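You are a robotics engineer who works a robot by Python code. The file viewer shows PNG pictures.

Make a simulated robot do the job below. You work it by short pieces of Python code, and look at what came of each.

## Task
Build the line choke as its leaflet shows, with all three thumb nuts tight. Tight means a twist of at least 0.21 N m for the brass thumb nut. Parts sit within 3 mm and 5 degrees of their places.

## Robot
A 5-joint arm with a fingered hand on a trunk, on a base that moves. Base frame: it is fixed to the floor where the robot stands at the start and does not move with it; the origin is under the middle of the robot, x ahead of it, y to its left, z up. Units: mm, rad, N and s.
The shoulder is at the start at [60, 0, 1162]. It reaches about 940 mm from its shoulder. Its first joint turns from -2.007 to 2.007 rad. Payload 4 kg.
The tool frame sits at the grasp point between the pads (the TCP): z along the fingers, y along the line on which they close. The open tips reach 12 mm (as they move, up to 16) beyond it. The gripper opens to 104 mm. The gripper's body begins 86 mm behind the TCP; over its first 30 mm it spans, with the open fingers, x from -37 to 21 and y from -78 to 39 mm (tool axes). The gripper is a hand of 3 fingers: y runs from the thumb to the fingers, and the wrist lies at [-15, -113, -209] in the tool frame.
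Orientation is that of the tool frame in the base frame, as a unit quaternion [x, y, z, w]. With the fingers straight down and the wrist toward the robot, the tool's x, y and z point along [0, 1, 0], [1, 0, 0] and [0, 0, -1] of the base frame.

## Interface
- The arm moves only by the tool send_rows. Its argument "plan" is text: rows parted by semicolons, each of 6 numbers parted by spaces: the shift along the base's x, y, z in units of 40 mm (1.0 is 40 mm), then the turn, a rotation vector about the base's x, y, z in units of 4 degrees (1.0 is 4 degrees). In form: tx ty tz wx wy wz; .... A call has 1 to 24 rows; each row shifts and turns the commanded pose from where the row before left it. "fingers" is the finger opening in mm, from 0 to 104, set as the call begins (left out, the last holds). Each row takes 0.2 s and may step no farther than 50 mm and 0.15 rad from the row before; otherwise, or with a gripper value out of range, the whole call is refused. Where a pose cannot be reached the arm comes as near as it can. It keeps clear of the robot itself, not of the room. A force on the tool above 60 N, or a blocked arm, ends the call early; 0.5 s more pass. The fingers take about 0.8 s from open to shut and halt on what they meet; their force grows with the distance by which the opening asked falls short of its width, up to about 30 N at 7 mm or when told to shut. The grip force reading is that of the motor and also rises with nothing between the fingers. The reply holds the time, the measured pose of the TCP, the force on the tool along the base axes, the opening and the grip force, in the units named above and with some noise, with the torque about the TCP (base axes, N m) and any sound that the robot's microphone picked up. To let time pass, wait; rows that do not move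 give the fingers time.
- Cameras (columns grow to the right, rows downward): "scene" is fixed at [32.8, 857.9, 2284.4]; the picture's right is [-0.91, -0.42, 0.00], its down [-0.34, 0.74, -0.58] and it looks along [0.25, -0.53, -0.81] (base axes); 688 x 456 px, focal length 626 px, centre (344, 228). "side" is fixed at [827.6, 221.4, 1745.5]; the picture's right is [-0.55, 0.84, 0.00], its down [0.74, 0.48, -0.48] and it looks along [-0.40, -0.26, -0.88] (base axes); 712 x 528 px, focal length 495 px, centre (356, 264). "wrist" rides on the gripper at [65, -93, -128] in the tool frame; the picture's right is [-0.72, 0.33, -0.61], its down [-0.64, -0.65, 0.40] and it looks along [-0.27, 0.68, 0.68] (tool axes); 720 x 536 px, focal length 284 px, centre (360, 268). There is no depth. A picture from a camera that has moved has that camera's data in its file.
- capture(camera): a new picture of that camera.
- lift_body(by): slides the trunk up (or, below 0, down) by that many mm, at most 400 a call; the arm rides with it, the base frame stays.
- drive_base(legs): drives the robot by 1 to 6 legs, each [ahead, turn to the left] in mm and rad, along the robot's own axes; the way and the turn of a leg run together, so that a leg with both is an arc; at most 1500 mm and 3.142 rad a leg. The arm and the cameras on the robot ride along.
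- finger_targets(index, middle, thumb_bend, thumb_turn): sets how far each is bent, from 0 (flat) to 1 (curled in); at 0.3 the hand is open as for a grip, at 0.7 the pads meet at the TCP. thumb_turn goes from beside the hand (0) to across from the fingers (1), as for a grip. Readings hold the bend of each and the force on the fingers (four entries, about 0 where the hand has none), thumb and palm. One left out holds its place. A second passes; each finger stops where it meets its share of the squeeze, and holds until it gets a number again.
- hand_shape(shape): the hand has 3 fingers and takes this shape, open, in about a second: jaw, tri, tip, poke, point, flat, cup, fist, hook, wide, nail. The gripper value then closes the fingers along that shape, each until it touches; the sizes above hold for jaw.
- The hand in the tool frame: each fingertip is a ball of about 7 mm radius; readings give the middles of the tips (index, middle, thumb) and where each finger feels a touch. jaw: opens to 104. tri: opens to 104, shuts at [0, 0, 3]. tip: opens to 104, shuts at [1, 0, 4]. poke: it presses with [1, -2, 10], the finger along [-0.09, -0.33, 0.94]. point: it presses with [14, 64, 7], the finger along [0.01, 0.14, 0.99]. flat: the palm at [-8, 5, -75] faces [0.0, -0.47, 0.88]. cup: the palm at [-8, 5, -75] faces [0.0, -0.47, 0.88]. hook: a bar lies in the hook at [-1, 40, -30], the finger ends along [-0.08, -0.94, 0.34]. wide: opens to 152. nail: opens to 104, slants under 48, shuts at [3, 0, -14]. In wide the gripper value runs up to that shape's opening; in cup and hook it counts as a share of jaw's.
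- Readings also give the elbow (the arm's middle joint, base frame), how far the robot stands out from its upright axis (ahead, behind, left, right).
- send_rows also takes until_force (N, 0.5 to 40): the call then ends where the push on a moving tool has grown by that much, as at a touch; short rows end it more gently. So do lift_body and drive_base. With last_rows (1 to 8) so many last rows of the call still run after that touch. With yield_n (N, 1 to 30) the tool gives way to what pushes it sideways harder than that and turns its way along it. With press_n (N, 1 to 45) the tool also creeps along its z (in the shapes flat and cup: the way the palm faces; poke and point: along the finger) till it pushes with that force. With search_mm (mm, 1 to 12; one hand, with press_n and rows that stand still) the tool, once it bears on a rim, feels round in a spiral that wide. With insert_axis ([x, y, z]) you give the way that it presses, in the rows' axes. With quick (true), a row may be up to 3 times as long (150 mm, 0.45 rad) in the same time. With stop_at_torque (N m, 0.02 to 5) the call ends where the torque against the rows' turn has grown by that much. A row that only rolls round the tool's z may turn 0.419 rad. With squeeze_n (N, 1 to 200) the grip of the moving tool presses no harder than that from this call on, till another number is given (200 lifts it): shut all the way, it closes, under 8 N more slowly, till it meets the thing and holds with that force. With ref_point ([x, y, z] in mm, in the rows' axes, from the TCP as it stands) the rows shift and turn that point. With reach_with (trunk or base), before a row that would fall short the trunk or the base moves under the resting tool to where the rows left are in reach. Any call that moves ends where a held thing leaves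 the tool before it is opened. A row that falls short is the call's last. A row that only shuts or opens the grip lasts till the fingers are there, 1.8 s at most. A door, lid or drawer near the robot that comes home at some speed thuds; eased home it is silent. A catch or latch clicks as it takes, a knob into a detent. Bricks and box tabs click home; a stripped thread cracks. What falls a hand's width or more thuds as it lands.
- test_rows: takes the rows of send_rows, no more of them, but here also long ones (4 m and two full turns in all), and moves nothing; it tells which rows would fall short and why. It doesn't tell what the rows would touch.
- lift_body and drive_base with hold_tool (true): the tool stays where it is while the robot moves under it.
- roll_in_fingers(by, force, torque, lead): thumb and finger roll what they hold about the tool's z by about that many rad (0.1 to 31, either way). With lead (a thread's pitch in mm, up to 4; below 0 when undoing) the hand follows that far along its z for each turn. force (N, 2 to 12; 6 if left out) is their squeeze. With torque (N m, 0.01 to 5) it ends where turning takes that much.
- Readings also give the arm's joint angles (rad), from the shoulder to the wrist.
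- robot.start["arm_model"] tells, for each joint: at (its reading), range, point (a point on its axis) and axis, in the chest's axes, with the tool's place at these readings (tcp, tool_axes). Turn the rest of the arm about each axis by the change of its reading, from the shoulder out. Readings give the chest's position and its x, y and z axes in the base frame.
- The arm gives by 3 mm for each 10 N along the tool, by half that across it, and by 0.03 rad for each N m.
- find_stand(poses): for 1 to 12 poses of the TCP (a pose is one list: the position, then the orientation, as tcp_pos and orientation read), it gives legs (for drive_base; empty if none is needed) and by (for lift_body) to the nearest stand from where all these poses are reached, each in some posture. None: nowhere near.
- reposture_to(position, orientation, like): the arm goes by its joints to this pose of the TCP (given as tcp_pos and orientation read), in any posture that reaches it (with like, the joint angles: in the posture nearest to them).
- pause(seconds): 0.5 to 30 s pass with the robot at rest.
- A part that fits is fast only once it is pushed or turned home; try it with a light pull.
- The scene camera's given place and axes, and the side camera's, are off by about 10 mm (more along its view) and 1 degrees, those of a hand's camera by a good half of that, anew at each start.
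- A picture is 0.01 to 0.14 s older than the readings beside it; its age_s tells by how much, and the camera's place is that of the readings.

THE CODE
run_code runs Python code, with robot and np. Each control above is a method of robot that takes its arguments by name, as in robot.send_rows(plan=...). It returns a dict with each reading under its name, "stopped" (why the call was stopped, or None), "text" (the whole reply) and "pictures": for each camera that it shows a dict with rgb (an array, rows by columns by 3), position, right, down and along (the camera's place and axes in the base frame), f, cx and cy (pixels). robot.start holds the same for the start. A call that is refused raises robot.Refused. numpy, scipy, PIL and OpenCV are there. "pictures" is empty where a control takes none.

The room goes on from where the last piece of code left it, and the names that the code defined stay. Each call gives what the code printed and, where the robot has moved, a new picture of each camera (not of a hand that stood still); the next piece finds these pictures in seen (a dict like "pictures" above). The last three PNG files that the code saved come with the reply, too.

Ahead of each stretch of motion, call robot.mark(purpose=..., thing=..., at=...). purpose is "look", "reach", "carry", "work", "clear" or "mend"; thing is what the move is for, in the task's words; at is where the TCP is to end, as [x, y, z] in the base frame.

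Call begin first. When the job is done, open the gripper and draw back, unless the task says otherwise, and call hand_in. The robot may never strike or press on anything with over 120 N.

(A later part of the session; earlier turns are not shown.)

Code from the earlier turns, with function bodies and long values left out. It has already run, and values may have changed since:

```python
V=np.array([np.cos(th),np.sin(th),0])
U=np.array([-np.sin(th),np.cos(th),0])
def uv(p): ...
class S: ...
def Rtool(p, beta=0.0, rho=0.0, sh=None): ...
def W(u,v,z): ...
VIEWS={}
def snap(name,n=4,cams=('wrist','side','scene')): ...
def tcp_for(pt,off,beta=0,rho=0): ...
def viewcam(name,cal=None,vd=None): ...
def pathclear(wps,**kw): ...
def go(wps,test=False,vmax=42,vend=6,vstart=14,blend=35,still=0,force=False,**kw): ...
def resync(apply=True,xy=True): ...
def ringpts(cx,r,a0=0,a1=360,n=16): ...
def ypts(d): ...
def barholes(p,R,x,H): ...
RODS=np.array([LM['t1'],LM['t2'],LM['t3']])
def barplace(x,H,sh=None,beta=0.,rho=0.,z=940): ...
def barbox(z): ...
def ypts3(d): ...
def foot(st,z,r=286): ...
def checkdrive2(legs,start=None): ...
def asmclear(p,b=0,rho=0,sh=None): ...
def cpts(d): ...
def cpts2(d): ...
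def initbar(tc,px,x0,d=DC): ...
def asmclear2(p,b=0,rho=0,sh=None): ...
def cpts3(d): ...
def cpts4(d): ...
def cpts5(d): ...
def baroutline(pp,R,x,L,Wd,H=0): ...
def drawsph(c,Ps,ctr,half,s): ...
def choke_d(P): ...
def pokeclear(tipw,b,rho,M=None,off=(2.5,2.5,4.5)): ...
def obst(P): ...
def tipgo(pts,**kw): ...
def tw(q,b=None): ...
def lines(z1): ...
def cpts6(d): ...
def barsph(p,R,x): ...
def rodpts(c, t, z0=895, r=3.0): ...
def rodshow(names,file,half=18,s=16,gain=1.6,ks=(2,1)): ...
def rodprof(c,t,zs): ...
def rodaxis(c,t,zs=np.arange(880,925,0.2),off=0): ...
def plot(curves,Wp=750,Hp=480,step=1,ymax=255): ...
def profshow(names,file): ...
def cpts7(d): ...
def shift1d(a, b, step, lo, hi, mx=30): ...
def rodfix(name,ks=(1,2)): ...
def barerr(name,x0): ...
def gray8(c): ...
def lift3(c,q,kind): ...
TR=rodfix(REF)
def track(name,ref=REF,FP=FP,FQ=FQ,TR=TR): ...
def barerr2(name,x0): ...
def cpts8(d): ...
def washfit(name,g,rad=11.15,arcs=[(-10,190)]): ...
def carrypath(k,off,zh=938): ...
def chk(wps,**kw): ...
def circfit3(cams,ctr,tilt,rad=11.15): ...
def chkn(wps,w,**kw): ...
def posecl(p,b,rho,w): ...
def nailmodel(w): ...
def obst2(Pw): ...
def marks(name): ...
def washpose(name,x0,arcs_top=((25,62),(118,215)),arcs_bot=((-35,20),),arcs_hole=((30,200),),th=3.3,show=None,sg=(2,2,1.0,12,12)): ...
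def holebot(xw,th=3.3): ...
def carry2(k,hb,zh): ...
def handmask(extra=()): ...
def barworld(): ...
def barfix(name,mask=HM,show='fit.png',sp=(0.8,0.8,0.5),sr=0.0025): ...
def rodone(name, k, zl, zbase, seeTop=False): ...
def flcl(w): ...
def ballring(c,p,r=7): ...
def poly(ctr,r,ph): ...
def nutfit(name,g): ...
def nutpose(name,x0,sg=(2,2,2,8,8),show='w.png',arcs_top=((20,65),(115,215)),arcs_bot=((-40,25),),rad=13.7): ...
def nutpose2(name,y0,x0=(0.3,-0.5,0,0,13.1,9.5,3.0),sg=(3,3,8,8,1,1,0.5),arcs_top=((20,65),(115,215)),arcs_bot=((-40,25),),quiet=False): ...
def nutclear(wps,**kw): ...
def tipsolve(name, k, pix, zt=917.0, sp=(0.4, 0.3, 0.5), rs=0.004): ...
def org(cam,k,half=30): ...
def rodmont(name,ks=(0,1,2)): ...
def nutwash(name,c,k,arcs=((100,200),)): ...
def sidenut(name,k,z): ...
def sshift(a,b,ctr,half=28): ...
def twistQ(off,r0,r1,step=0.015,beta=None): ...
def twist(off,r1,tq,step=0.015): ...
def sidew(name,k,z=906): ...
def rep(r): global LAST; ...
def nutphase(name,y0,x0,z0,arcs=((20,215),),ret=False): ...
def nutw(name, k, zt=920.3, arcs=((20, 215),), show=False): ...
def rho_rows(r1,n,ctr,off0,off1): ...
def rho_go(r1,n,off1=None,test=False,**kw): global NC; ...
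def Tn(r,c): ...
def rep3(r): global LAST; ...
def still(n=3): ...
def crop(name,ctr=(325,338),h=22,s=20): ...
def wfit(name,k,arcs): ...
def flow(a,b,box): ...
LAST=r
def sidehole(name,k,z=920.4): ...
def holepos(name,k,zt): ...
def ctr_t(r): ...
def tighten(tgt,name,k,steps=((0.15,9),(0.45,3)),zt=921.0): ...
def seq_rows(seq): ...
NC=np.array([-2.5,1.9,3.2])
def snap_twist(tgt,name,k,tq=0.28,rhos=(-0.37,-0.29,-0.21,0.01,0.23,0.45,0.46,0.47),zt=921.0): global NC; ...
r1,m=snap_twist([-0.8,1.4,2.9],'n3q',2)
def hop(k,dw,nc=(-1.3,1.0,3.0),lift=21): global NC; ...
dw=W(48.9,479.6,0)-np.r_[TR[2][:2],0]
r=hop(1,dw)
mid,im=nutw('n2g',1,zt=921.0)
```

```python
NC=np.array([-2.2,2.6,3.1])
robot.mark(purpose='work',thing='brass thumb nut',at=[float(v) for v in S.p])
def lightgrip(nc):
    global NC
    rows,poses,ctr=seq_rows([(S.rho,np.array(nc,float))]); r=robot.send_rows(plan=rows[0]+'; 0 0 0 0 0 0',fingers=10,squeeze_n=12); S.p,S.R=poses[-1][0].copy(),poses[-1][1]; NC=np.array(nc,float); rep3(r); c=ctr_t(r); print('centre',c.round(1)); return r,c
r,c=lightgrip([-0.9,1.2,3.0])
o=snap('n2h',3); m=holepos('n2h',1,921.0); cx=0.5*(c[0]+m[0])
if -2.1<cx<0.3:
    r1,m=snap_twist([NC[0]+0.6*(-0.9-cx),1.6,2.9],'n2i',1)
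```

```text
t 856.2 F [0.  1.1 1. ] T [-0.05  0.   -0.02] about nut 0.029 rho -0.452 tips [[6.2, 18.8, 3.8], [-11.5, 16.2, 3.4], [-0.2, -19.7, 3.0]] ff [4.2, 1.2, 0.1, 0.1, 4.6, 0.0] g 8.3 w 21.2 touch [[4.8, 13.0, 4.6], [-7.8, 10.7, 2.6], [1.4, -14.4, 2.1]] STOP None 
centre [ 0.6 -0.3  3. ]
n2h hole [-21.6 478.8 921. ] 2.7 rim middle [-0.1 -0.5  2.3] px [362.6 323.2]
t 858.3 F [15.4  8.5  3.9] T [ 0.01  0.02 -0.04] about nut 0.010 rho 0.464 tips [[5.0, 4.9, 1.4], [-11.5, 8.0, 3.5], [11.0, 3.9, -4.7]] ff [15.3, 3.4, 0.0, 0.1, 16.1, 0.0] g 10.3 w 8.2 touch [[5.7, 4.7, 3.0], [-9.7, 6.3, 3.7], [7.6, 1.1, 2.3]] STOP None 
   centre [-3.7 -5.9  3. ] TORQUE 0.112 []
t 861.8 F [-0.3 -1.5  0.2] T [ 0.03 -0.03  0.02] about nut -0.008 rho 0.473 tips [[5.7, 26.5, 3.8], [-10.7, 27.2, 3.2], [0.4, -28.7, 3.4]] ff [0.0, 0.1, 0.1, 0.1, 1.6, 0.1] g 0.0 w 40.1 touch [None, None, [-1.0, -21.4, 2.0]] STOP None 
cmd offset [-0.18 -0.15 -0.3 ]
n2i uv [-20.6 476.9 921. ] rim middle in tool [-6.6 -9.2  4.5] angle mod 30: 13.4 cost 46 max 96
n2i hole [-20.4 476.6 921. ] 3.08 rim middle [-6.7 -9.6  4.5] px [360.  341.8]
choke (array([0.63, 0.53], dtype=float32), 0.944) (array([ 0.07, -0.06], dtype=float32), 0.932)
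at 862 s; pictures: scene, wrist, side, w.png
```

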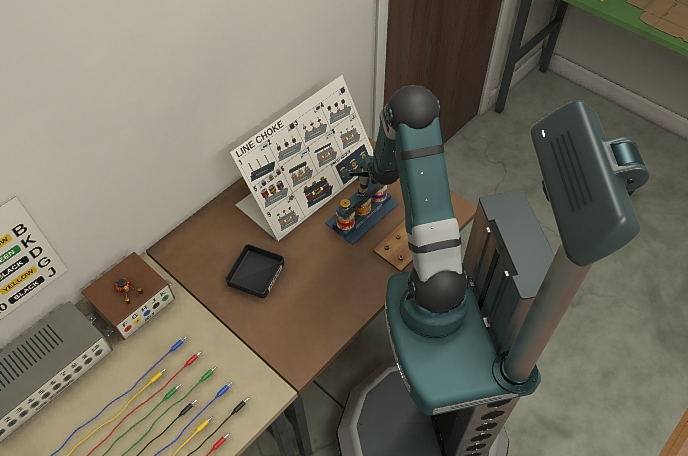

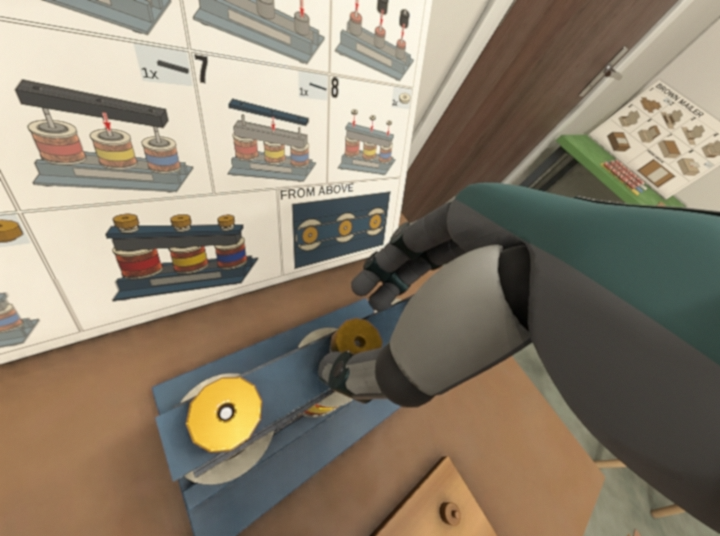

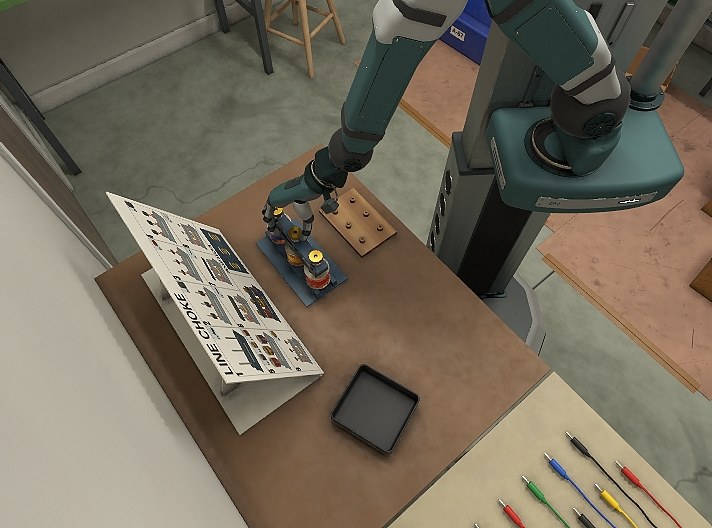

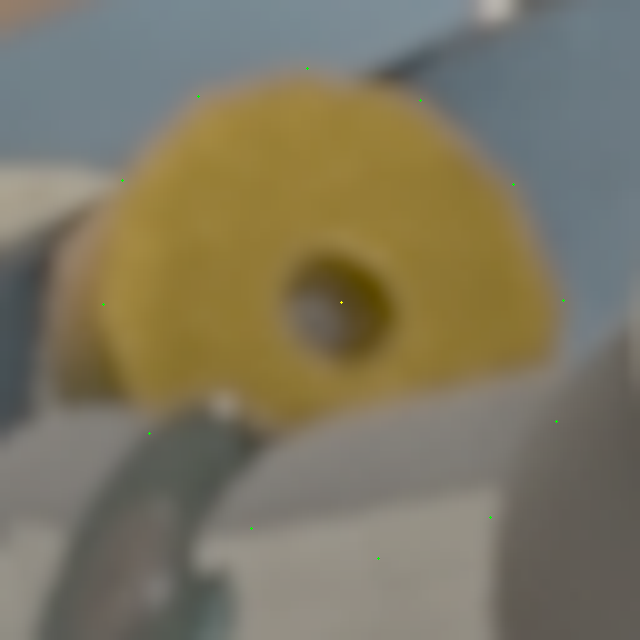

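```python
print(r1['text']); print(LAST['text']); print(S.p,S.chest,S.head,viewcam('n2i')[1],viewcam('n2h')[1],VIEWS['n2h']['r']['chest position'],VIEWS['n2h']['cmd'][0])
print([sidehole('n2i',k)[0].round(2) for k in (0,1,2)],[sidehole('n2h',k)[0].round(2) for k in (0,2)])
```

```text
time_s: 858.3
tcp_pos: [454.0, -173.4, 919.2]
orientation: [0.98, 0.141, 0.135, -0.035]
ft_force: [17.7, -3.6, 0.2]
ft_torque: [0.0, -0.02, 0.04]
width: 8.2
gripper_force: 10.3
shape: jaw
bend: [0.71, 0.7, 0.73, 0.97]
finger forces: [15.3, 3.4, 0.0, 0.1, 16.1, 0.0]
fingertips: [[5.0, 4.9, 1.4], [-11.5, 8.0, 3.5], [11.0, 3.9, -4.7]]
touch: [[5.7, 4.7, 3.0], [-9.7, 6.3, 3.7], [7.6, 1.1, 2.3]]
joint angles: [1.546, 0.648, 0.0, 2.201, 0.0, -0.375, 0.464]
elbow: [269.8, 17.7, 1450.2]
joints allow a turn about the tool's z of: [0.0, 0.0]
trunk travel left (down, up): [-714.0, 276.0]
robot x, y, heading: [77.4, 170.3, 0.628]
stands out: [286.0, 286.0, 326.0, 544.0]
chest position: [78.7, 167.5, 1201.4]
chest axes: [[0.8069, 0.5907, -0.0008], [-0.5907, 0.8069, 0.0015], [0.0015, -0.0007, 1.0]]
stops so far: 1
time_s: 861.8
tcp_pos: [456.3, -176.5, 922.9]
orientation: [0.98, 0.138, 0.139, -0.037]
ft_force: [-0.7, 1.4, -0.2]
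mean force: [1.62, -0.58, 1.23]
ft_torque: [0.02, 0.04, -0.01]
width: 40.1
gripper_force: 0.0
shape: jaw
bend: [0.55, 0.54, 0.54, 1.0]
finger forces: [0.0, 0.1, 0.1, 0.1, 1.6, 0.1]
fingertips: [[5.7, 26.5, 3.8], [-10.7, 27.2, 3.2], [0.4, -28.7, 3.4]]
touch: [-, -, [-1.0, -21.4, 2.0]]
joint angles: [1.545, 0.646, 0.0, 2.187, 0.0, -0.356, 0.473]
elbow: [268.9, 20.5, 1448.9]
joints allow a turn about the tool's z of: [0.0, 0.0]
trunk travel left (down, up): [-714.0, 276.0]
robot x, y, heading: [77.3, 170.2, 0.628]
stands out: [286.0, 286.0, 326.0, 559.0]
chest position: [77.3, 169.2, 1200.1]
chest axes: [[0.8074, 0.59, 0.0], [-0.59, 0.8074, -0.0001], [-0.0001, 0.0001, 1.0]]
stops so far: 1
[ 449.89 -169.83  919.07] [  76.9  169.1 1201.6] 0.6312004990890678 [ 454.43 -175.43  921.93] [ 449.18 -168.94  918.36] [77.4, 167.6, 1200.1] [ 449.6  -169.3   918.78]
[array([-90.51, 476.21, 920.4 ]), array([-21.52, 478.51, 920.4 ]), array([ 49.23, 480.37, 920.4 ])] [array([-92.67, 477.02, 920.4 ]), array([ 48.9 , 480.58, 920.4 ])]
at 862 s; pictures: none, as the robot has not moved
```

```python
TR[0]+=2.1*U-0.8*V; TR[1]+=1.2*U-0.5*V; TR[2]+=0.3*U-0.2*V; RODS[:,:2]=TR[:,:2]
p=S.p+S.R@np.array([-1.0,-3.0,0])
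robot.mark(purpose='mend',thing='brass thumb nut',at=[float(v) for v in p])
NC=S.R.T@(W(-21.0,478.2,916)-S.p); print(NC)
r=rho_go(0.25,3,NC+[1.0,3.0,0],fingers=46,squeeze_n=12); rep3(r); print(r['tcp_pos'],S.p); resync(apply=False)
o=snap('n2j',4); m=holepos('n2j',1,921.0); print(NC)
```

```text
[-2.25 -1.62  2.65]
t 862.9 F [-0.5 -0.7  0.2] T [-0.02  0.02 -0.01] about nut 0.011 rho 0.243 tips [[6.4, 30.0, 4.2], [-10.9, 30.0, 4.1], [0.0, -31.2, 2.4]] ff [0.0, 0.0, 0.1, 0.0, 0.1, 0.0] g 0.2 w 45.2 touch None STOP None 
[447.1, -166.4, 917.9] [ 448.15 -166.95  918.82]
cmd offset [-0.06  0.01  0.18]
n2j hole [-21.4 478.7 921. ] 2.96 rim middle [-0.7  3.   2.1] px [363.3 316.6]
[-1.25  1.38  2.65]
at 863 s; pictures: scene, wrist, side
```

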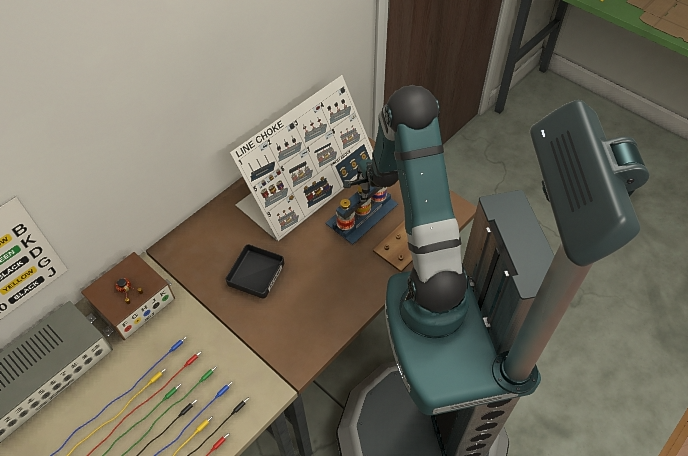

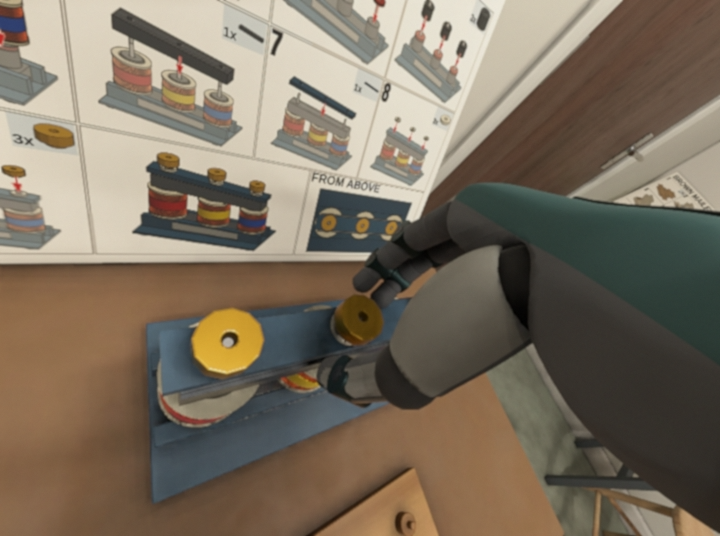

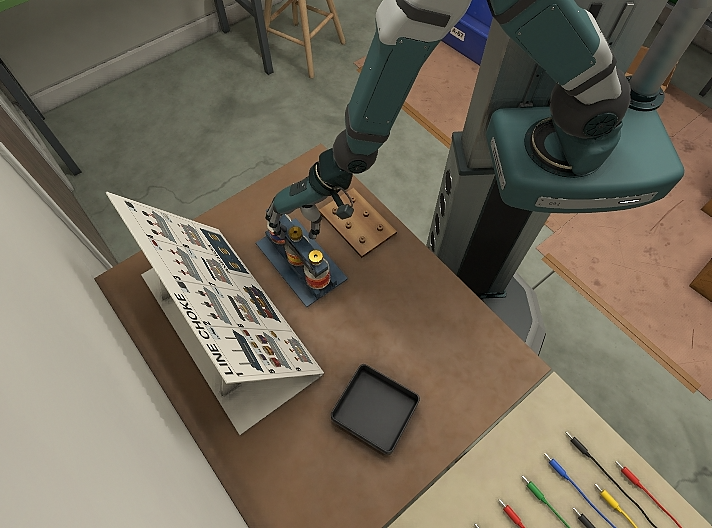

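```python
def snap_twist(tgt,name,k,tq=0.28,rhos=(-0.37,-0.29,-0.21,0.01,0.23,0.45,0.46,0.47),zt=921.0,sq=200,ref='n2i'):
    global NC
    tgt=np.array(tgt,float)
    seq=[(x,NC+(tgt-NC)*min(1,(i+1)/3)) for i,x in enumerate(rhos)]
    assert rho_go(rhos[-1],8,tgt,test=True) is None
    rows,poses,ctr=seq_rows(seq)
    robot.mark(purpose='work',thing='brass thumb nut',at=[float(v) for v in poses[-1][0]])
    r=robot.send_rows(plan='; '.join(rows),squeeze_n=sq,quick=True,stop_at_torque=tq); r1=r
    r2=robot.send_rows(plan='0 0 0 0 0 0',fingers=40)
    NC=tgt; ps=poses[-1]
    if r['stopped']:
        rh=r2['joint angles'][6]+0.007; p=tcp_for(ctr,NC,0,rh); ps=(p,Rtool(p,0,rh),0.,rh)
    S.p,S.R,S.beta,S.rho=ps[0].copy(),ps[1],ps[2],ps[3]
    rep3(r1); c=ctr_t(r1); print('   centre',c.round(1),'TORQUE %.3f'%Tn(r1,c),[l for l in r1['text'].split('\n') if 'sound' in l or 'heard' in l]); rep3(r2); resync()
    S.R=Rtool(S.p,0,S.rho); NC=S.R.T@(ctr-S.p)
    o=snap(name,5); mid,im=nutw(name,k,zt=zt); m=holepos(name,k,zt); im.save('w.png'); print('NC',NC.round(1),'choke',sshift(ref,name,(268,248),12),sshift(ref,name,(325,292),10)); return r1,m
robot.mark(purpose='work',thing='brass thumb nut',at=[float(v) for v in S.p])
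r=rho_go(-0.45,6,[-1.3,0.0,3.3],fingers=36); rep3(r)
o=snap('n2k',4); m=holepos('n2k',1,921.0); mid,im=nutw('n2k',1,zt=921.0); im.save('w2.png')
if -2.0<m[0]<0.6 and abs(m[1]-1.3)<1.8:
    r=robot.send_rows(plan='0 0 0 0 0 0',fingers=10); rep3(r); c=ctr_t(r); print('centre',c.round(1)); cx=0.5*(c[0]+m[0])
    if -2.0<cx<0.8:
        r1,m=snap_twist(NC+[0.5*(-0.5-cx),0,0],'n2l',1,sq=18,rhos=(-0.33,-0.14,0.06,0.26,0.45,0.46,0.47))
```

```text
t 864.5 F [ 0.1 -0.4 -0.8] T [ 0.   -0.04  0.01] about nut -0.009 rho -0.456 tips [[6.4, 24.8, 4.2], [-11.3, 26.3, 3.2], [-0.5, -25.1, 3.1]] ff [0.1, 0.0, 0.1, 0.0, 0.0, 0.0] g 0.1 w 36.3 touch None STOP None 
n2k hole [-21.3 478.6 921. ] 2.69 rim middle [-2.  -0.2  3.3] px [364.1 325.3]
n2k uv [-21.2 478.8 921. ] rim middle in tool [-1.8  0.   3.2] angle mod 30: 18.0 cost 77 max 113
t 865.6 F [ 0.5 -1.4 -1. ] T [ 0.01 -0.01 -0.01] about nut 0.013 rho -0.452 tips [[6.9, 17.0, 3.9], [-10.7, 17.4, 4.4], [-0.3, -17.5, 3.0]] ff [5.8, 3.4, 0.0, 0.0, 10.4, 0.0] g 12.3 w 21.9 touch [[3.8, 13.2, 3.6], [-9.9, 13.0, 2.3], [0.1, -12.5, 3.7]] STOP None 
centre [-2.8  1.1  3. ]
at 866 s; pictures: scene, wrist, side, w2.png
```

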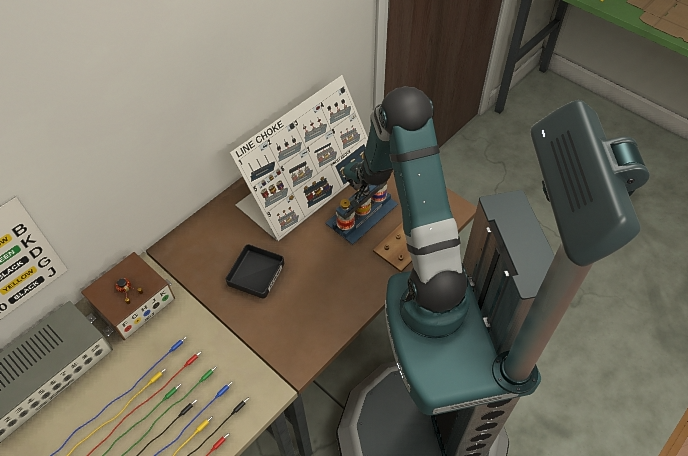

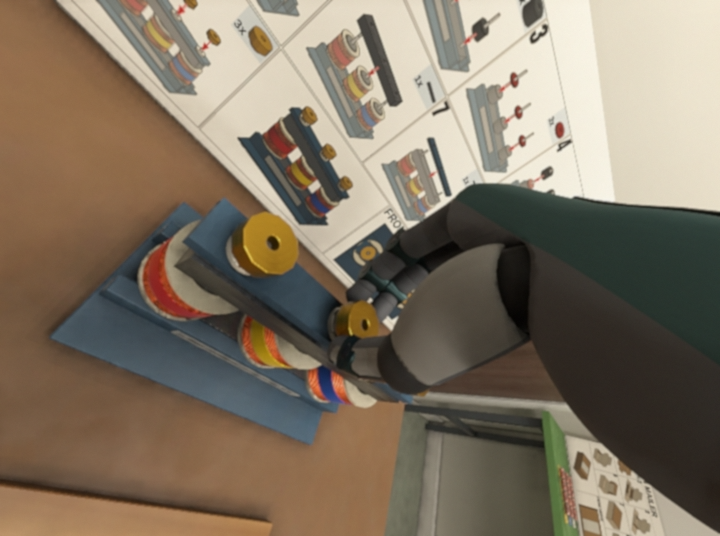

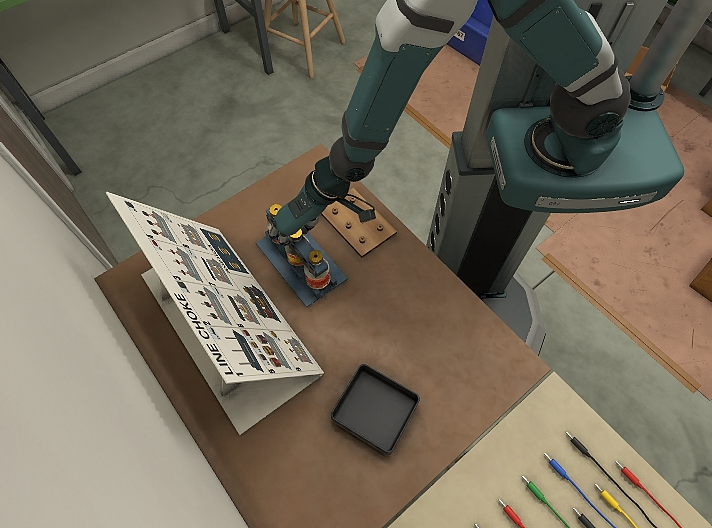

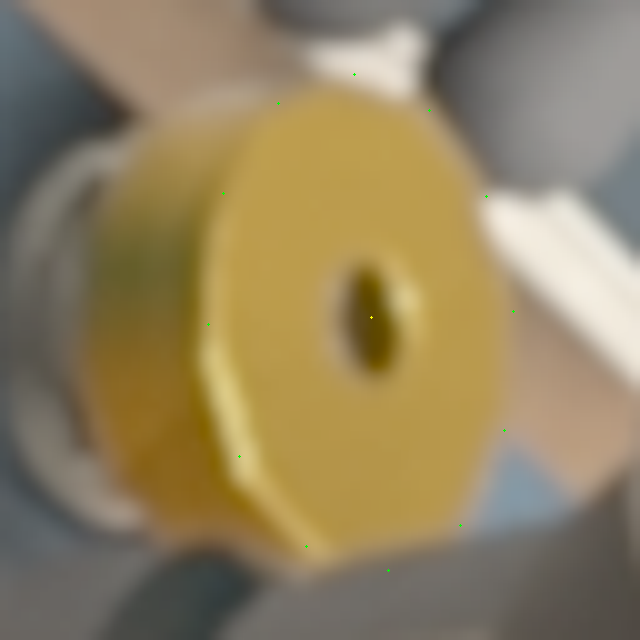

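```python
def snap_twist(dn,name,k,tq=0.28,rhos=(-0.33,-0.14,0.06,0.26,0.45,0.46,0.47),fr=(0.4,0.65,0.85,1,1,1,1,1,1),zt=921.0,sq=200,ref='n2i'):
    global NC
    dn=np.array(dn,float); tgt=NC+dn
    seq=[(x,NC+dn*f) for x,f in zip(rhos,fr)]
    assert rho_go(rhos[-1],8,tgt,test=True) is None
    rows,poses,ctr=seq_rows(seq)
    robot.mark(purpose='work',thing='brass thumb nut',at=[float(v) for v in poses[-1][0]])
    r=robot.send_rows(plan='; '.join(rows),squeeze_n=sq,quick=True,stop_at_torque=tq); r1=r
    r2=robot.send_rows(plan='0 0 0 0 0 0',fingers=40)
    NC=tgt; ps=poses[-1]
    if r['stopped']:
        rh=r2['joint angles'][6]+0.007; p=tcp_for(ctr,NC,0,rh); ps=(p,Rtool(p,0,rh),0.,rh)
    S.p,S.R,S.beta,S.rho=ps[0].copy(),ps[1],ps[2],ps[3]
    rep3(r1); c=ctr_t(r1); print('   centre',c.round(1),'TORQUE %.3f'%Tn(r1,c),[l for l in r1['text'].split('\n') if 'sound' in l or 'heard' in l]); rep3(r2); resync()
    S.R=Rtool(S.p,0,S.rho); NC=S.R.T@(ctr-S.p)
    o=snap(name,5); mid,im=nutw(name,k,zt=zt); m=holepos(name,k,zt); im.save('w.png'); print('NC',NC.round(1),'choke',sshift(ref,name,(268,248),12),sshift(ref,name,(325,292),10)); return r1,m
r1,m=snap_twist([3.0,1.0,0],'n2l',1,sq=18)
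```

```text
t 867.3 F [ 5.6 -2.9  0.8] T [ 0.02 -0.04 -0.18] about nut 0.168 rho 0.471 tips [[6.9, 17.0, 3.9], [-11.8, 17.0, 2.9], [-1.7, -17.4, 2.8]] ff [13.4, 6.4, 0.0, 0.0, 18.6, 0.0] g 18.1 w 19.4 touch [[4.2, 13.1, 3.0], [-9.7, 12.7, 4.3], [-2.3, -13.2, 3.6]] STOP None 
   centre [-2.4  0.9  3. ] TORQUE 0.180 []
t 869.4 F [ 0.7 -0.2  0.5] T [ 0.01 -0.01 -0.01] about nut 0.009 rho 0.469 tips [[5.9, 27.0, 4.2], [-10.8, 26.8, 4.2], [0.0, -27.7, 2.5]] ff [0.1, 0.1, 0.1, 0.1, 0.1, 0.0] g 0.2 w 39.4 touch None STOP None 
cmd offset [-0.11  0.05  0.19]
n2l uv [-22.1 477.  921. ] rim middle in tool [-2.7  1.   2.1] angle mod 30: 22.9 cost 32 max 82
n2l hole [-21.8 476.9 921. ] 3.0 rim middle [-2.6  0.7  2.2] px [363.2 321.3]
NC [1.7 1.1 3.5] choke (array([-0.07, -0.05], dtype=float32), 0.986) (array([-0.1 ,  0.03], dtype=float32), 0.983)
at 869 s; pictures: scene, wrist, side, w.png
```

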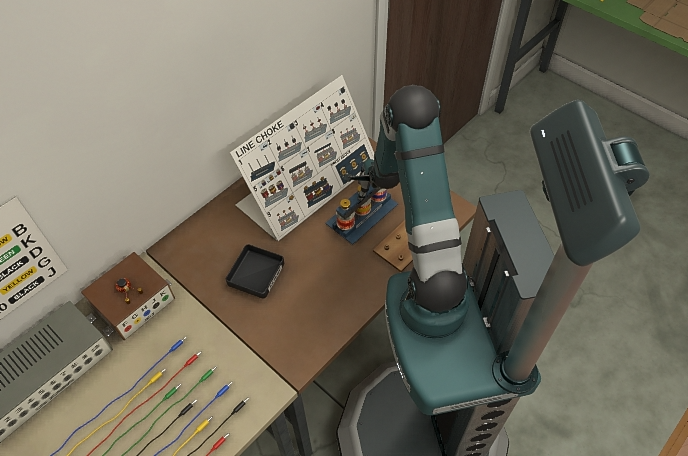

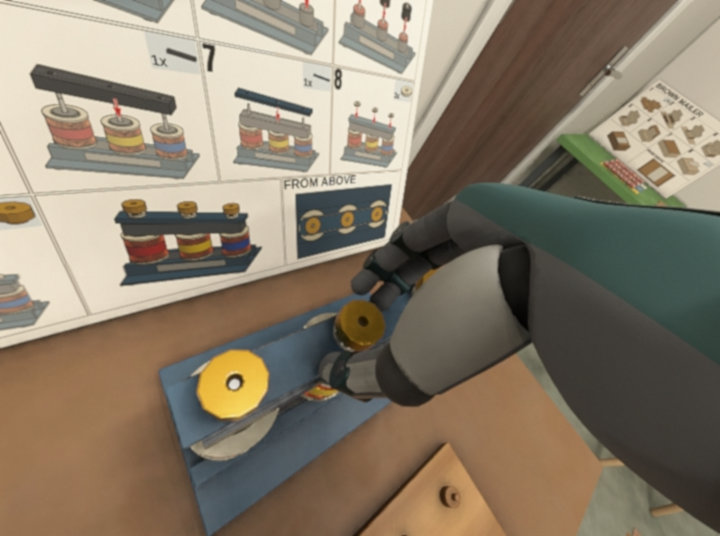

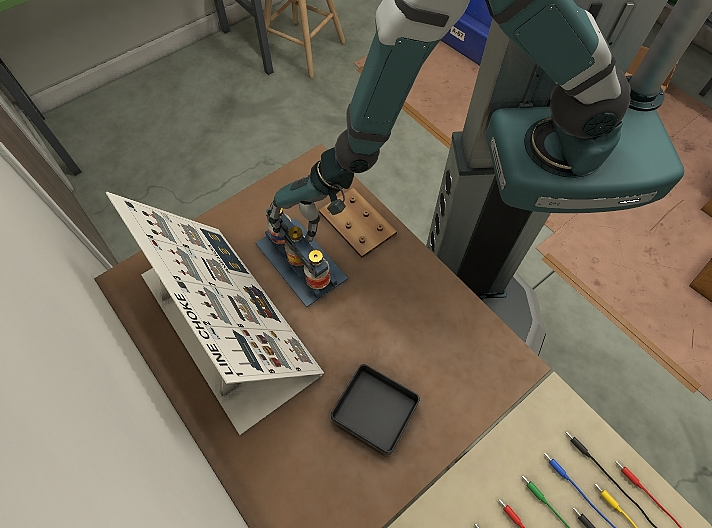

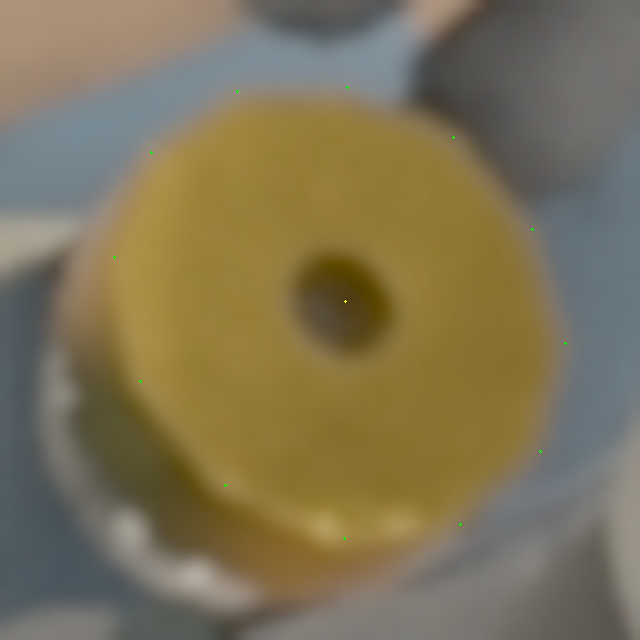

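```python
o=snap('c0',4)
from PIL import Image
Image.fromarray(np.clip(o['wrist']['rgb'],0,255).astype(np.uint8)).save('a.png')
Image.fromarray(np.clip(o['side']['rgb'],0,255).astype(np.uint8)).save('b.png')
m=holepos('c0',1,921.0)
print(S.p,S.rho,NC, S.p+S.R@NC)
```

```text
c0 hole [-21.9 477.  921. ] 3.0 rim middle [-2.6  0.8  2.3] px [363.2 321.3]
[ 445.22 -168.35  918.94] 0.47 [1.74 1.09 3.5 ] [ 448.01 -168.53  916.  ]
at 869 s; pictures: a.png, b.png
```

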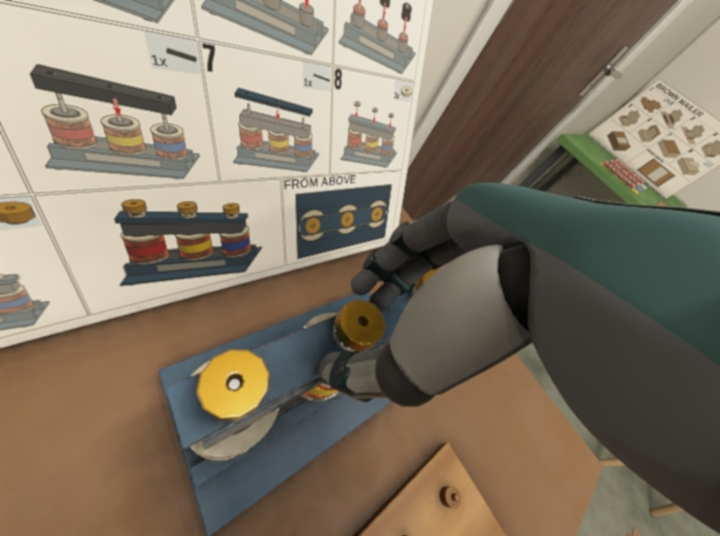

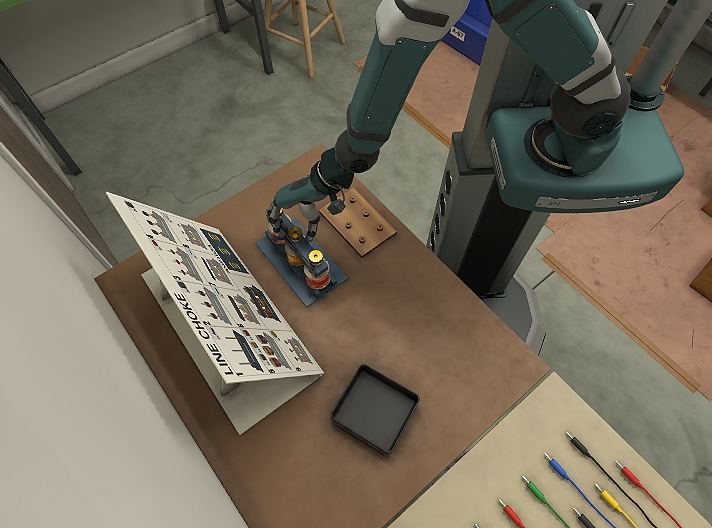

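```python
ctr=S.p+S.R@NC
robot.mark(purpose='work',thing='brass thumb nut',at=[float(v) for v in tcp_for(ctr,[-0.5,1.2,3.3],0,-0.45)])
r=rho_go(-0.45,6,[-0.5,1.2,3.3],fingers=36,squeeze_n=12); rep3(r)
o=snap('n2k',4); m=holepos('n2k',1,921.0); mid,im=nutw('n2k',1,zt=921.0); im.save('w.png')
print(r['tcp_pos'],S.p)
```

```text
Traceback (most recent call last):
  File "code320", line 4, in <module>
    r=rho_go(-0.45,6,[-0.5,1.2,3.3],fingers=36,squeeze_n=12); rep3(r)
  File "code276", line 11, in rho_go
    r=robot.send_rows(plan='; '.join(rows),**kw); ps=poses[-1]; NC=off1
Refused: row 1 steps farther than a row can; nothing moved
at 869 s; pictures: scene, wrist, side
```

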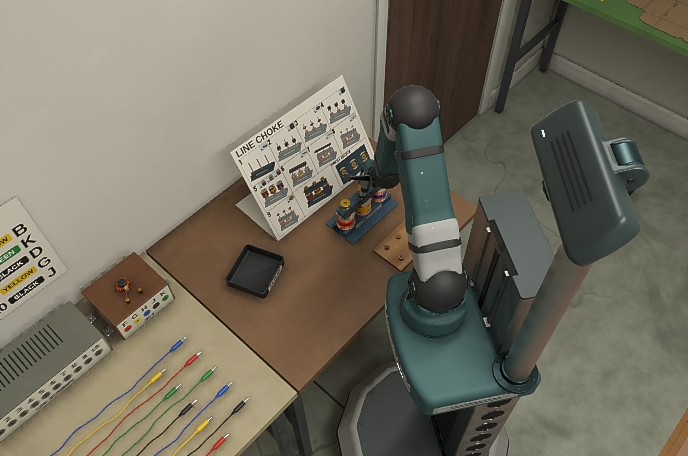

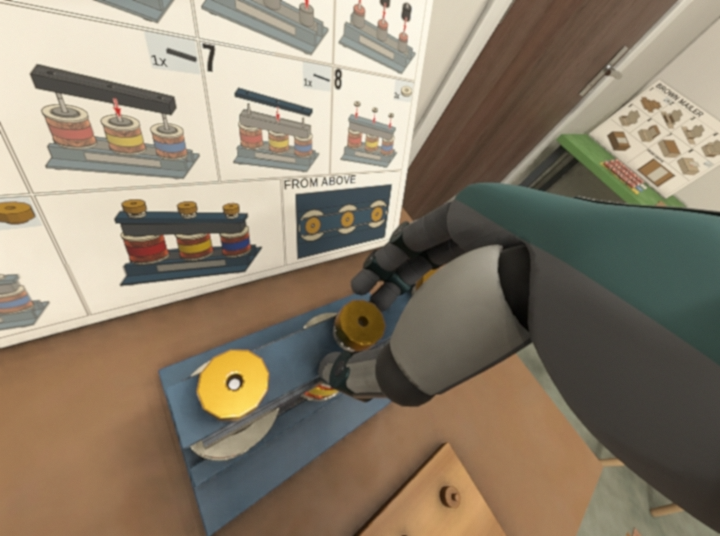

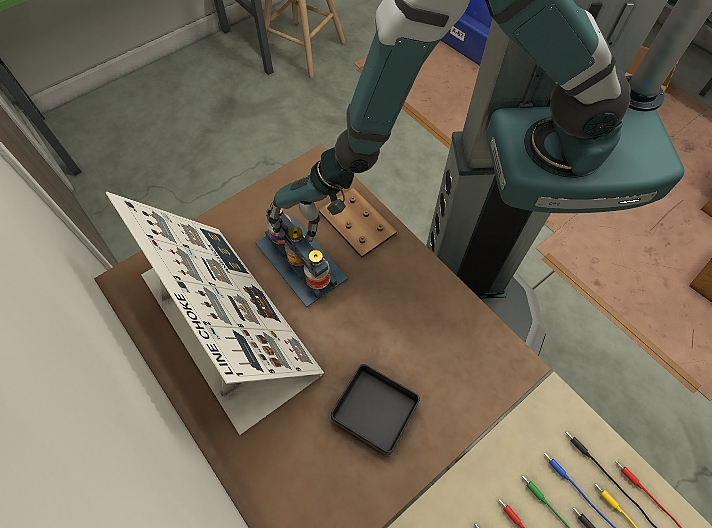

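```python
r=rho_go(-0.45,7,[-0.5,1.2,3.3],fingers=36,squeeze_n=12); rep3(r)
o=snap('n2k',4); m=holepos('n2k',1,921.0); mid,im=nutw('n2k',1,zt=921.0); im.save('w.png')
print(r['tcp_pos'],S.p)
```

```text
t 871.3 F [ 0.4  0.1 -0.7] T [0.02 0.03 0.  ] about nut -0.011 rho -0.456 tips [[5.6, 24.8, 4.4], [-11.2, 25.3, 3.5], [-0.6, -26.2, 3.3]] ff [0.0, 0.1, 0.0, 0.0, 0.1, 0.0] g 0.0 w 37.2 touch None STOP None 
n2k hole [-21.3 478.4 921. ] 2.66 rim middle [-1.4  1.1  2.6] px [364.8 322.6]
n2k uv [-21.5 479.1 921. ] rim middle in tool [-1.4  1.8  2.6] angle mod 30: 24.6 cost 106 max 148
[448.5, -166.0, 918.1] [ 447.73 -166.84  919.11]
at 871 s; pictures: scene, wrist, side, w.png
```

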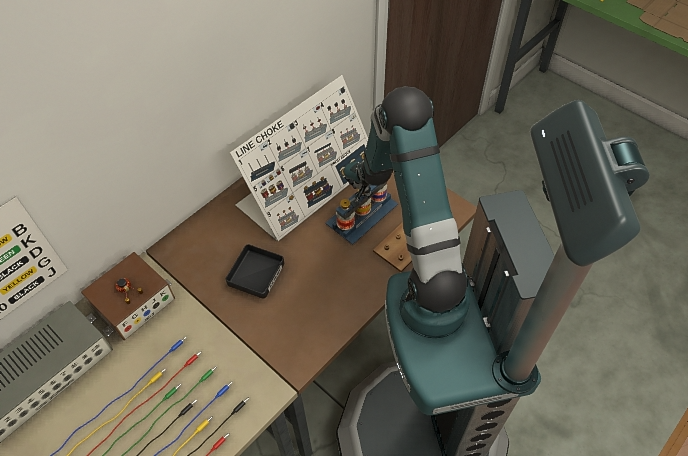

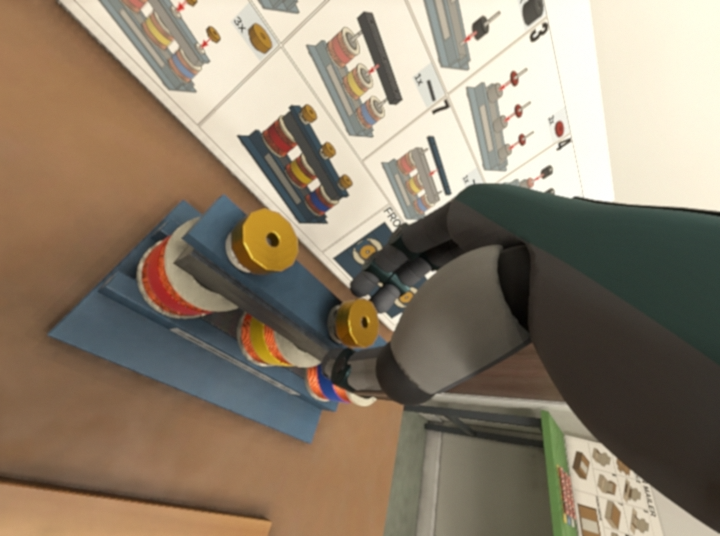

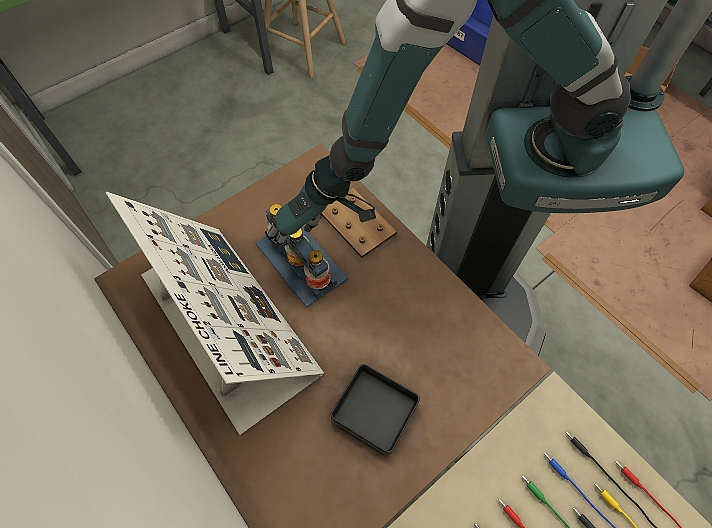

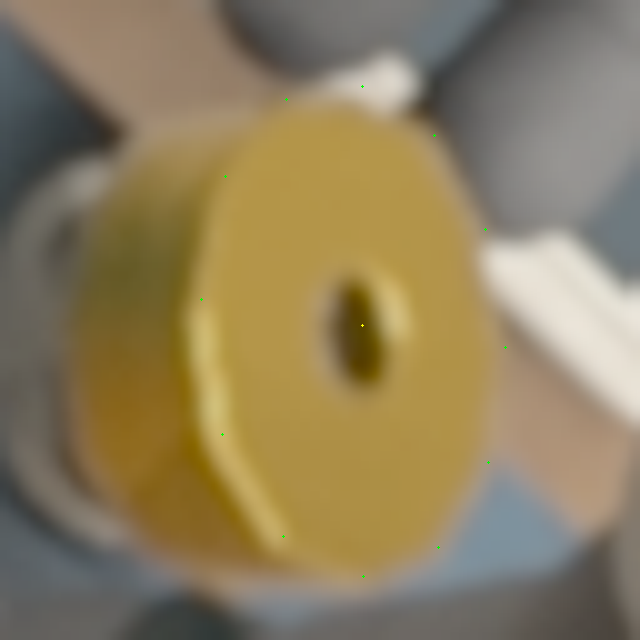

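```python
r=robot.send_rows(plan='0 0 0 0 0 0',fingers=10,squeeze_n=12); rep3(r); c=ctr_t(r); print(c.round(1))
```

```text
t 872.4 F [0.9 0.1 0.4] T [-0.01  0.01  0.07] about nut -0.061 rho -0.452 tips [[7.2, 18.1, 3.7], [-11.6, 17.5, 3.6], [0.2, -16.6, 2.9]] ff [6.2, 2.6, 0.1, 0.1, 9.0, 0.0] g 12.3 w 22.4 touch [[5.1, 14.1, 3.8], [-7.4, 14.1, 2.5], [-0.5, -11.7, 2.9]] STOP None 
[-1.2  1.9  3. ]
at 872 s; pictures: scene, wrist, side
```

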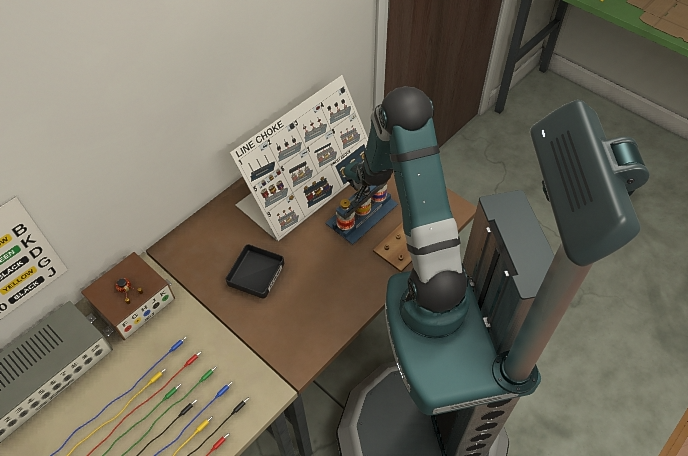

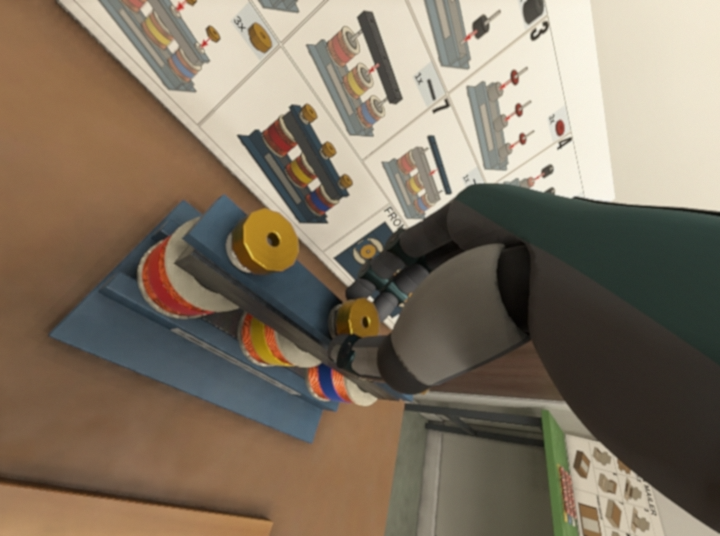

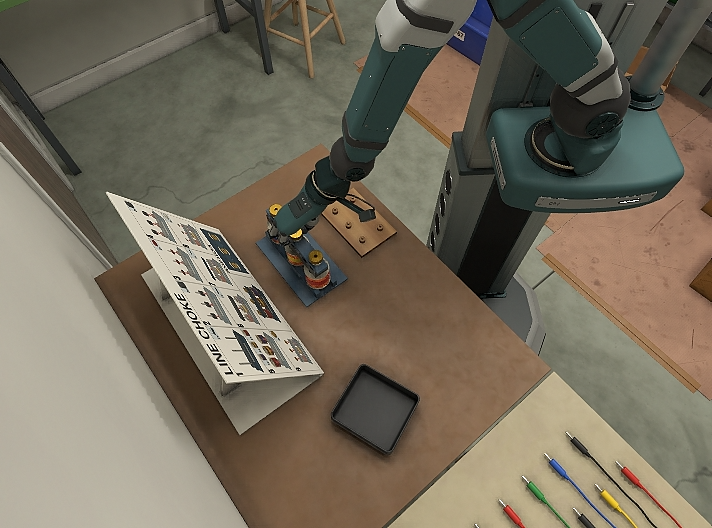

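```python
r1,m=snap_twist([2.6,0.7,0],'n2l',1,tq=0.30,sq=25,ref='n2k')
print(r1['text'])
```

```text
t 874.5 F [-1.2  0.9 -0.7] T [-0.05  0.02 -0.27] about nut 0.255 rho 0.461 tips [[4.9, 18.1, 4.5], [-10.9, 15.9, 3.2], [-2.7, -16.3, 1.9]] ff [21.0, 5.9, 0.1, 0.1, 24.7, 0.1] g 25.0 w 19.0 touch [[4.3, 15.0, 4.3], [-7.5, 10.8, 4.2], [-2.5, -12.1, 1.9]] STOP None 
   centre [2.1 1.1 3. ] TORQUE 0.254 []
t 875.8 F [ 1.  -0.3 -0.8] T [-0.06 -0.01 -0.03] about nut 0.008 rho 0.464 tips [[6.1, 28.5, 4.0], [-10.4, 27.3, 4.2], [0.2, -27.9, 3.2]] ff [0.1, 0.1, 0.0, 0.0, 0.0, 0.1] g 0.1 w 39.8 touch None STOP None 
cmd offset [-0.28  0.33  0.03]
n2l uv [-20.9 477.9 921. ] rim middle in tool [2.4 1.4 3.9] angle mod 30: 5.1 cost 41 max 99
n2l hole [-20.4 478.1 921. ] 3.0 rim middle [2.7 1.1 4. ] px [354.6 316.2]
NC [2.3 2.3 3.4] choke (array([0.85, 1.88], dtype=float32), 0.912) (array([0.04, 0.02], dtype=float32), 0.987)
time_s: 874.5
tcp_pos: [447.5, -168.0, 918.4]
orientation: [0.98, 0.14, 0.134, -0.036]
ft_force: [-1.0, -1.2, 0.3]
ft_torque: [-0.11, -0.06, 0.25]
width: 19.0
gripper_force: 25.0
shape: jaw
bend: [0.61, 0.65, 0.62, 1.0]
finger forces: [21.0, 5.9, 0.1, 0.1, 24.7, 0.1]
fingertips: [[4.9, 18.1, 4.5], [-10.9, 15.9, 3.2], [-2.7, -16.3, 1.9]]
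touch: [[4.3, 15.0, 4.3], [-7.5, 10.8, 4.2], [-2.5, -12.1, 1.9]]
joint angles: [1.55, 0.641, 0.0, 2.227, 0.0, -0.393, 0.461]
elbow: [267.0, 19.6, 1449.2]
joints allow a turn about the tool's z of: [0.0, 0.0]
trunk travel left (down, up): [-714.0, 276.0]
robot x, y, heading: [77.2, 170.2, 0.626]
stands out: [286.0, 286.0, 326.0, 539.0]
chest position: [77.1, 168.1, 1201.7]
chest axes: [[0.8077, 0.5897, -0.0001], [-0.5897, 0.8077, 0.0004], [0.0003, -0.0003, 1.0]]
stops so far: 1
at 876 s; pictures: scene, wrist, side, w.png
```

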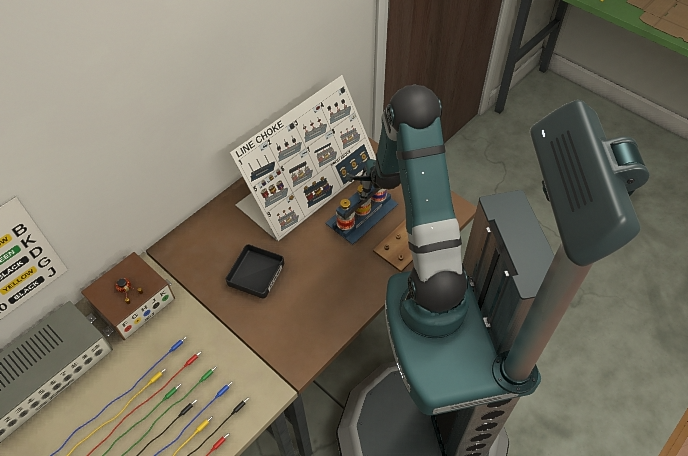

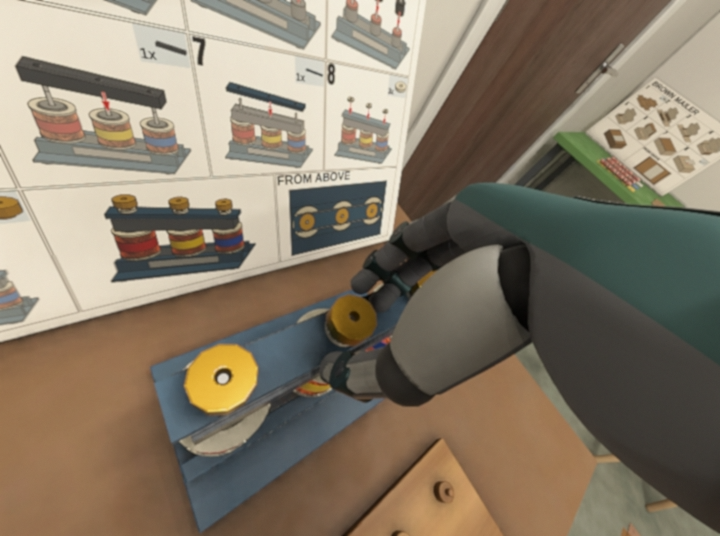

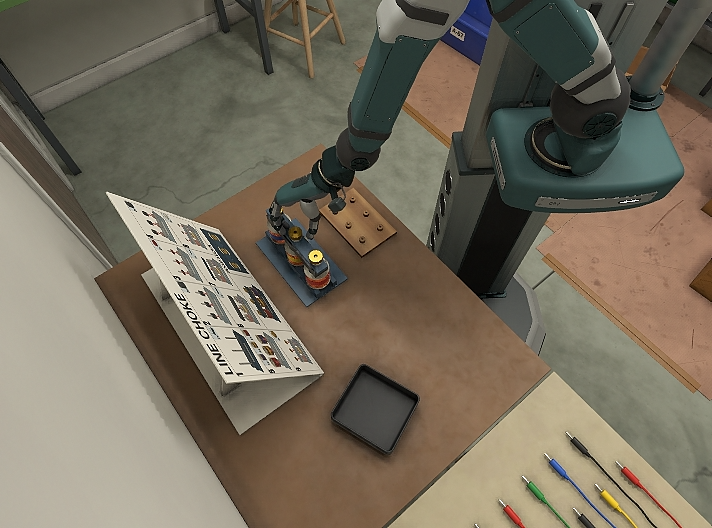

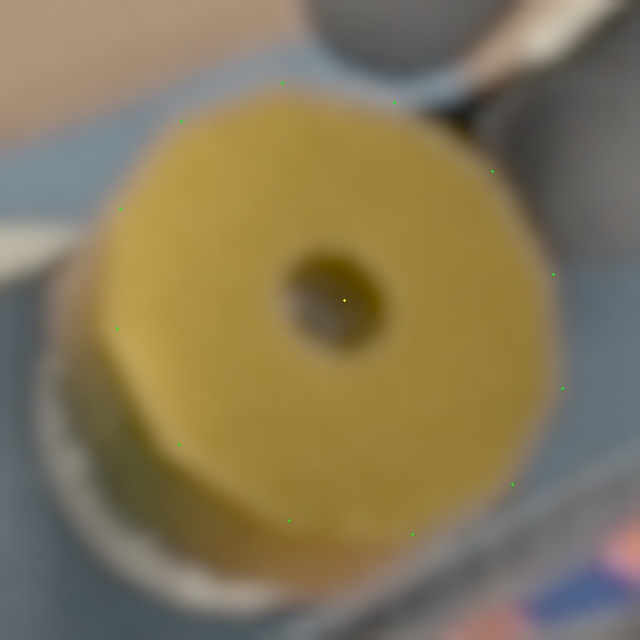

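```python
for nm in ['n2k','n2l']:
    for k in (1,2):
        try: holepos(nm,k,921.0)
        except Exception as e: print(e)
for k in range(3):
    print(k,uv(TR[k]).round(1))
    try: print(sidehole('n2k',k)); print(sidehole('n2l',k))
    except Exception as e: print('err',e)
print([k for k in VIEWS.keys()][-40:])
# noise of the torque reading at rest
Ts=[robot.capture(camera='side') for i in range(12)]
print([t.get('ft_torque') for t in Ts])
```

```text
n2k hole [-21.3 478.4 921. ] 2.66 rim middle [-1.4  1.1  2.6] px [364.8 322.6]
n2k hole [ 48.3 480.1 921. ] 2.99 rim middle [ 65.1  -9.5 -15.3] px [272.9 239.9]
n2l hole [-20.4 478.1 921. ] 3.0 rim middle [2.7 1.1 4. ] px [354.6 316.2]
n2l hole [ 49.5 479.1 921. ] 3.45 rim middle [ 40.7 -56.1  17.3] px [223.3 376.9]
0 [-91.  477.  915.7]
(array([-92.55, 476.94, 920.4 ]), np.float64(2.3070354004624885), array([0.67, 0.29, 1.  ]))
(array([-88.06, 474.54, 920.4 ]), np.float64(4.468499654358745), array([0.67, 0.3 , 1.  ]))
1 [-21.2 477.8 915.7]
(array([-27.28, 478.21, 920.4 ]), np.float64(7.491151530821711), array([0.6 , 0.29, 1.  ]))
(array([-21.16, 478.97, 920.4 ]), np.float64(3.209354720835234), array([0.59, 0.29, 1.  ]))
2 [ 48.7 478.4 915.7]
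(array([ 48.6 , 480.23, 920.4 ]), np.float64(3.3162452862399396), array([0.51, 0.29, 1.  ]))
(array([ 49.08, 480.38, 920.4 ]), np.float64(3.664981459301931), array([0.51, 0.29, 1.  ]))
['n1k', 'n1m', 'n1n', 'n1o', 'n1p', 'n1q', 'n1r', 'n1s', 'n1u', 'n1v', 'n1w', 'n2a', 'n2b', 'n2c', 'n2d', 'n2e', 'n2f', 'n3a', 'n3b', 'n3c', 'n3d', 'n3e', 'n3f', 'n3g', 'n3h', 'n3i', 'n3j', 'n3k', 'n3l', 'n3m', 'n3n', 'n3o', 'n3p', 'n3q', 'n2g', 'n2h', 'n2i', 'n2j', 'n2k', 'n2l']
[None, None, None, None, None, None, None, None, None, None, None, None]
at 876 s; pictures: none, as the robot has not moved
```

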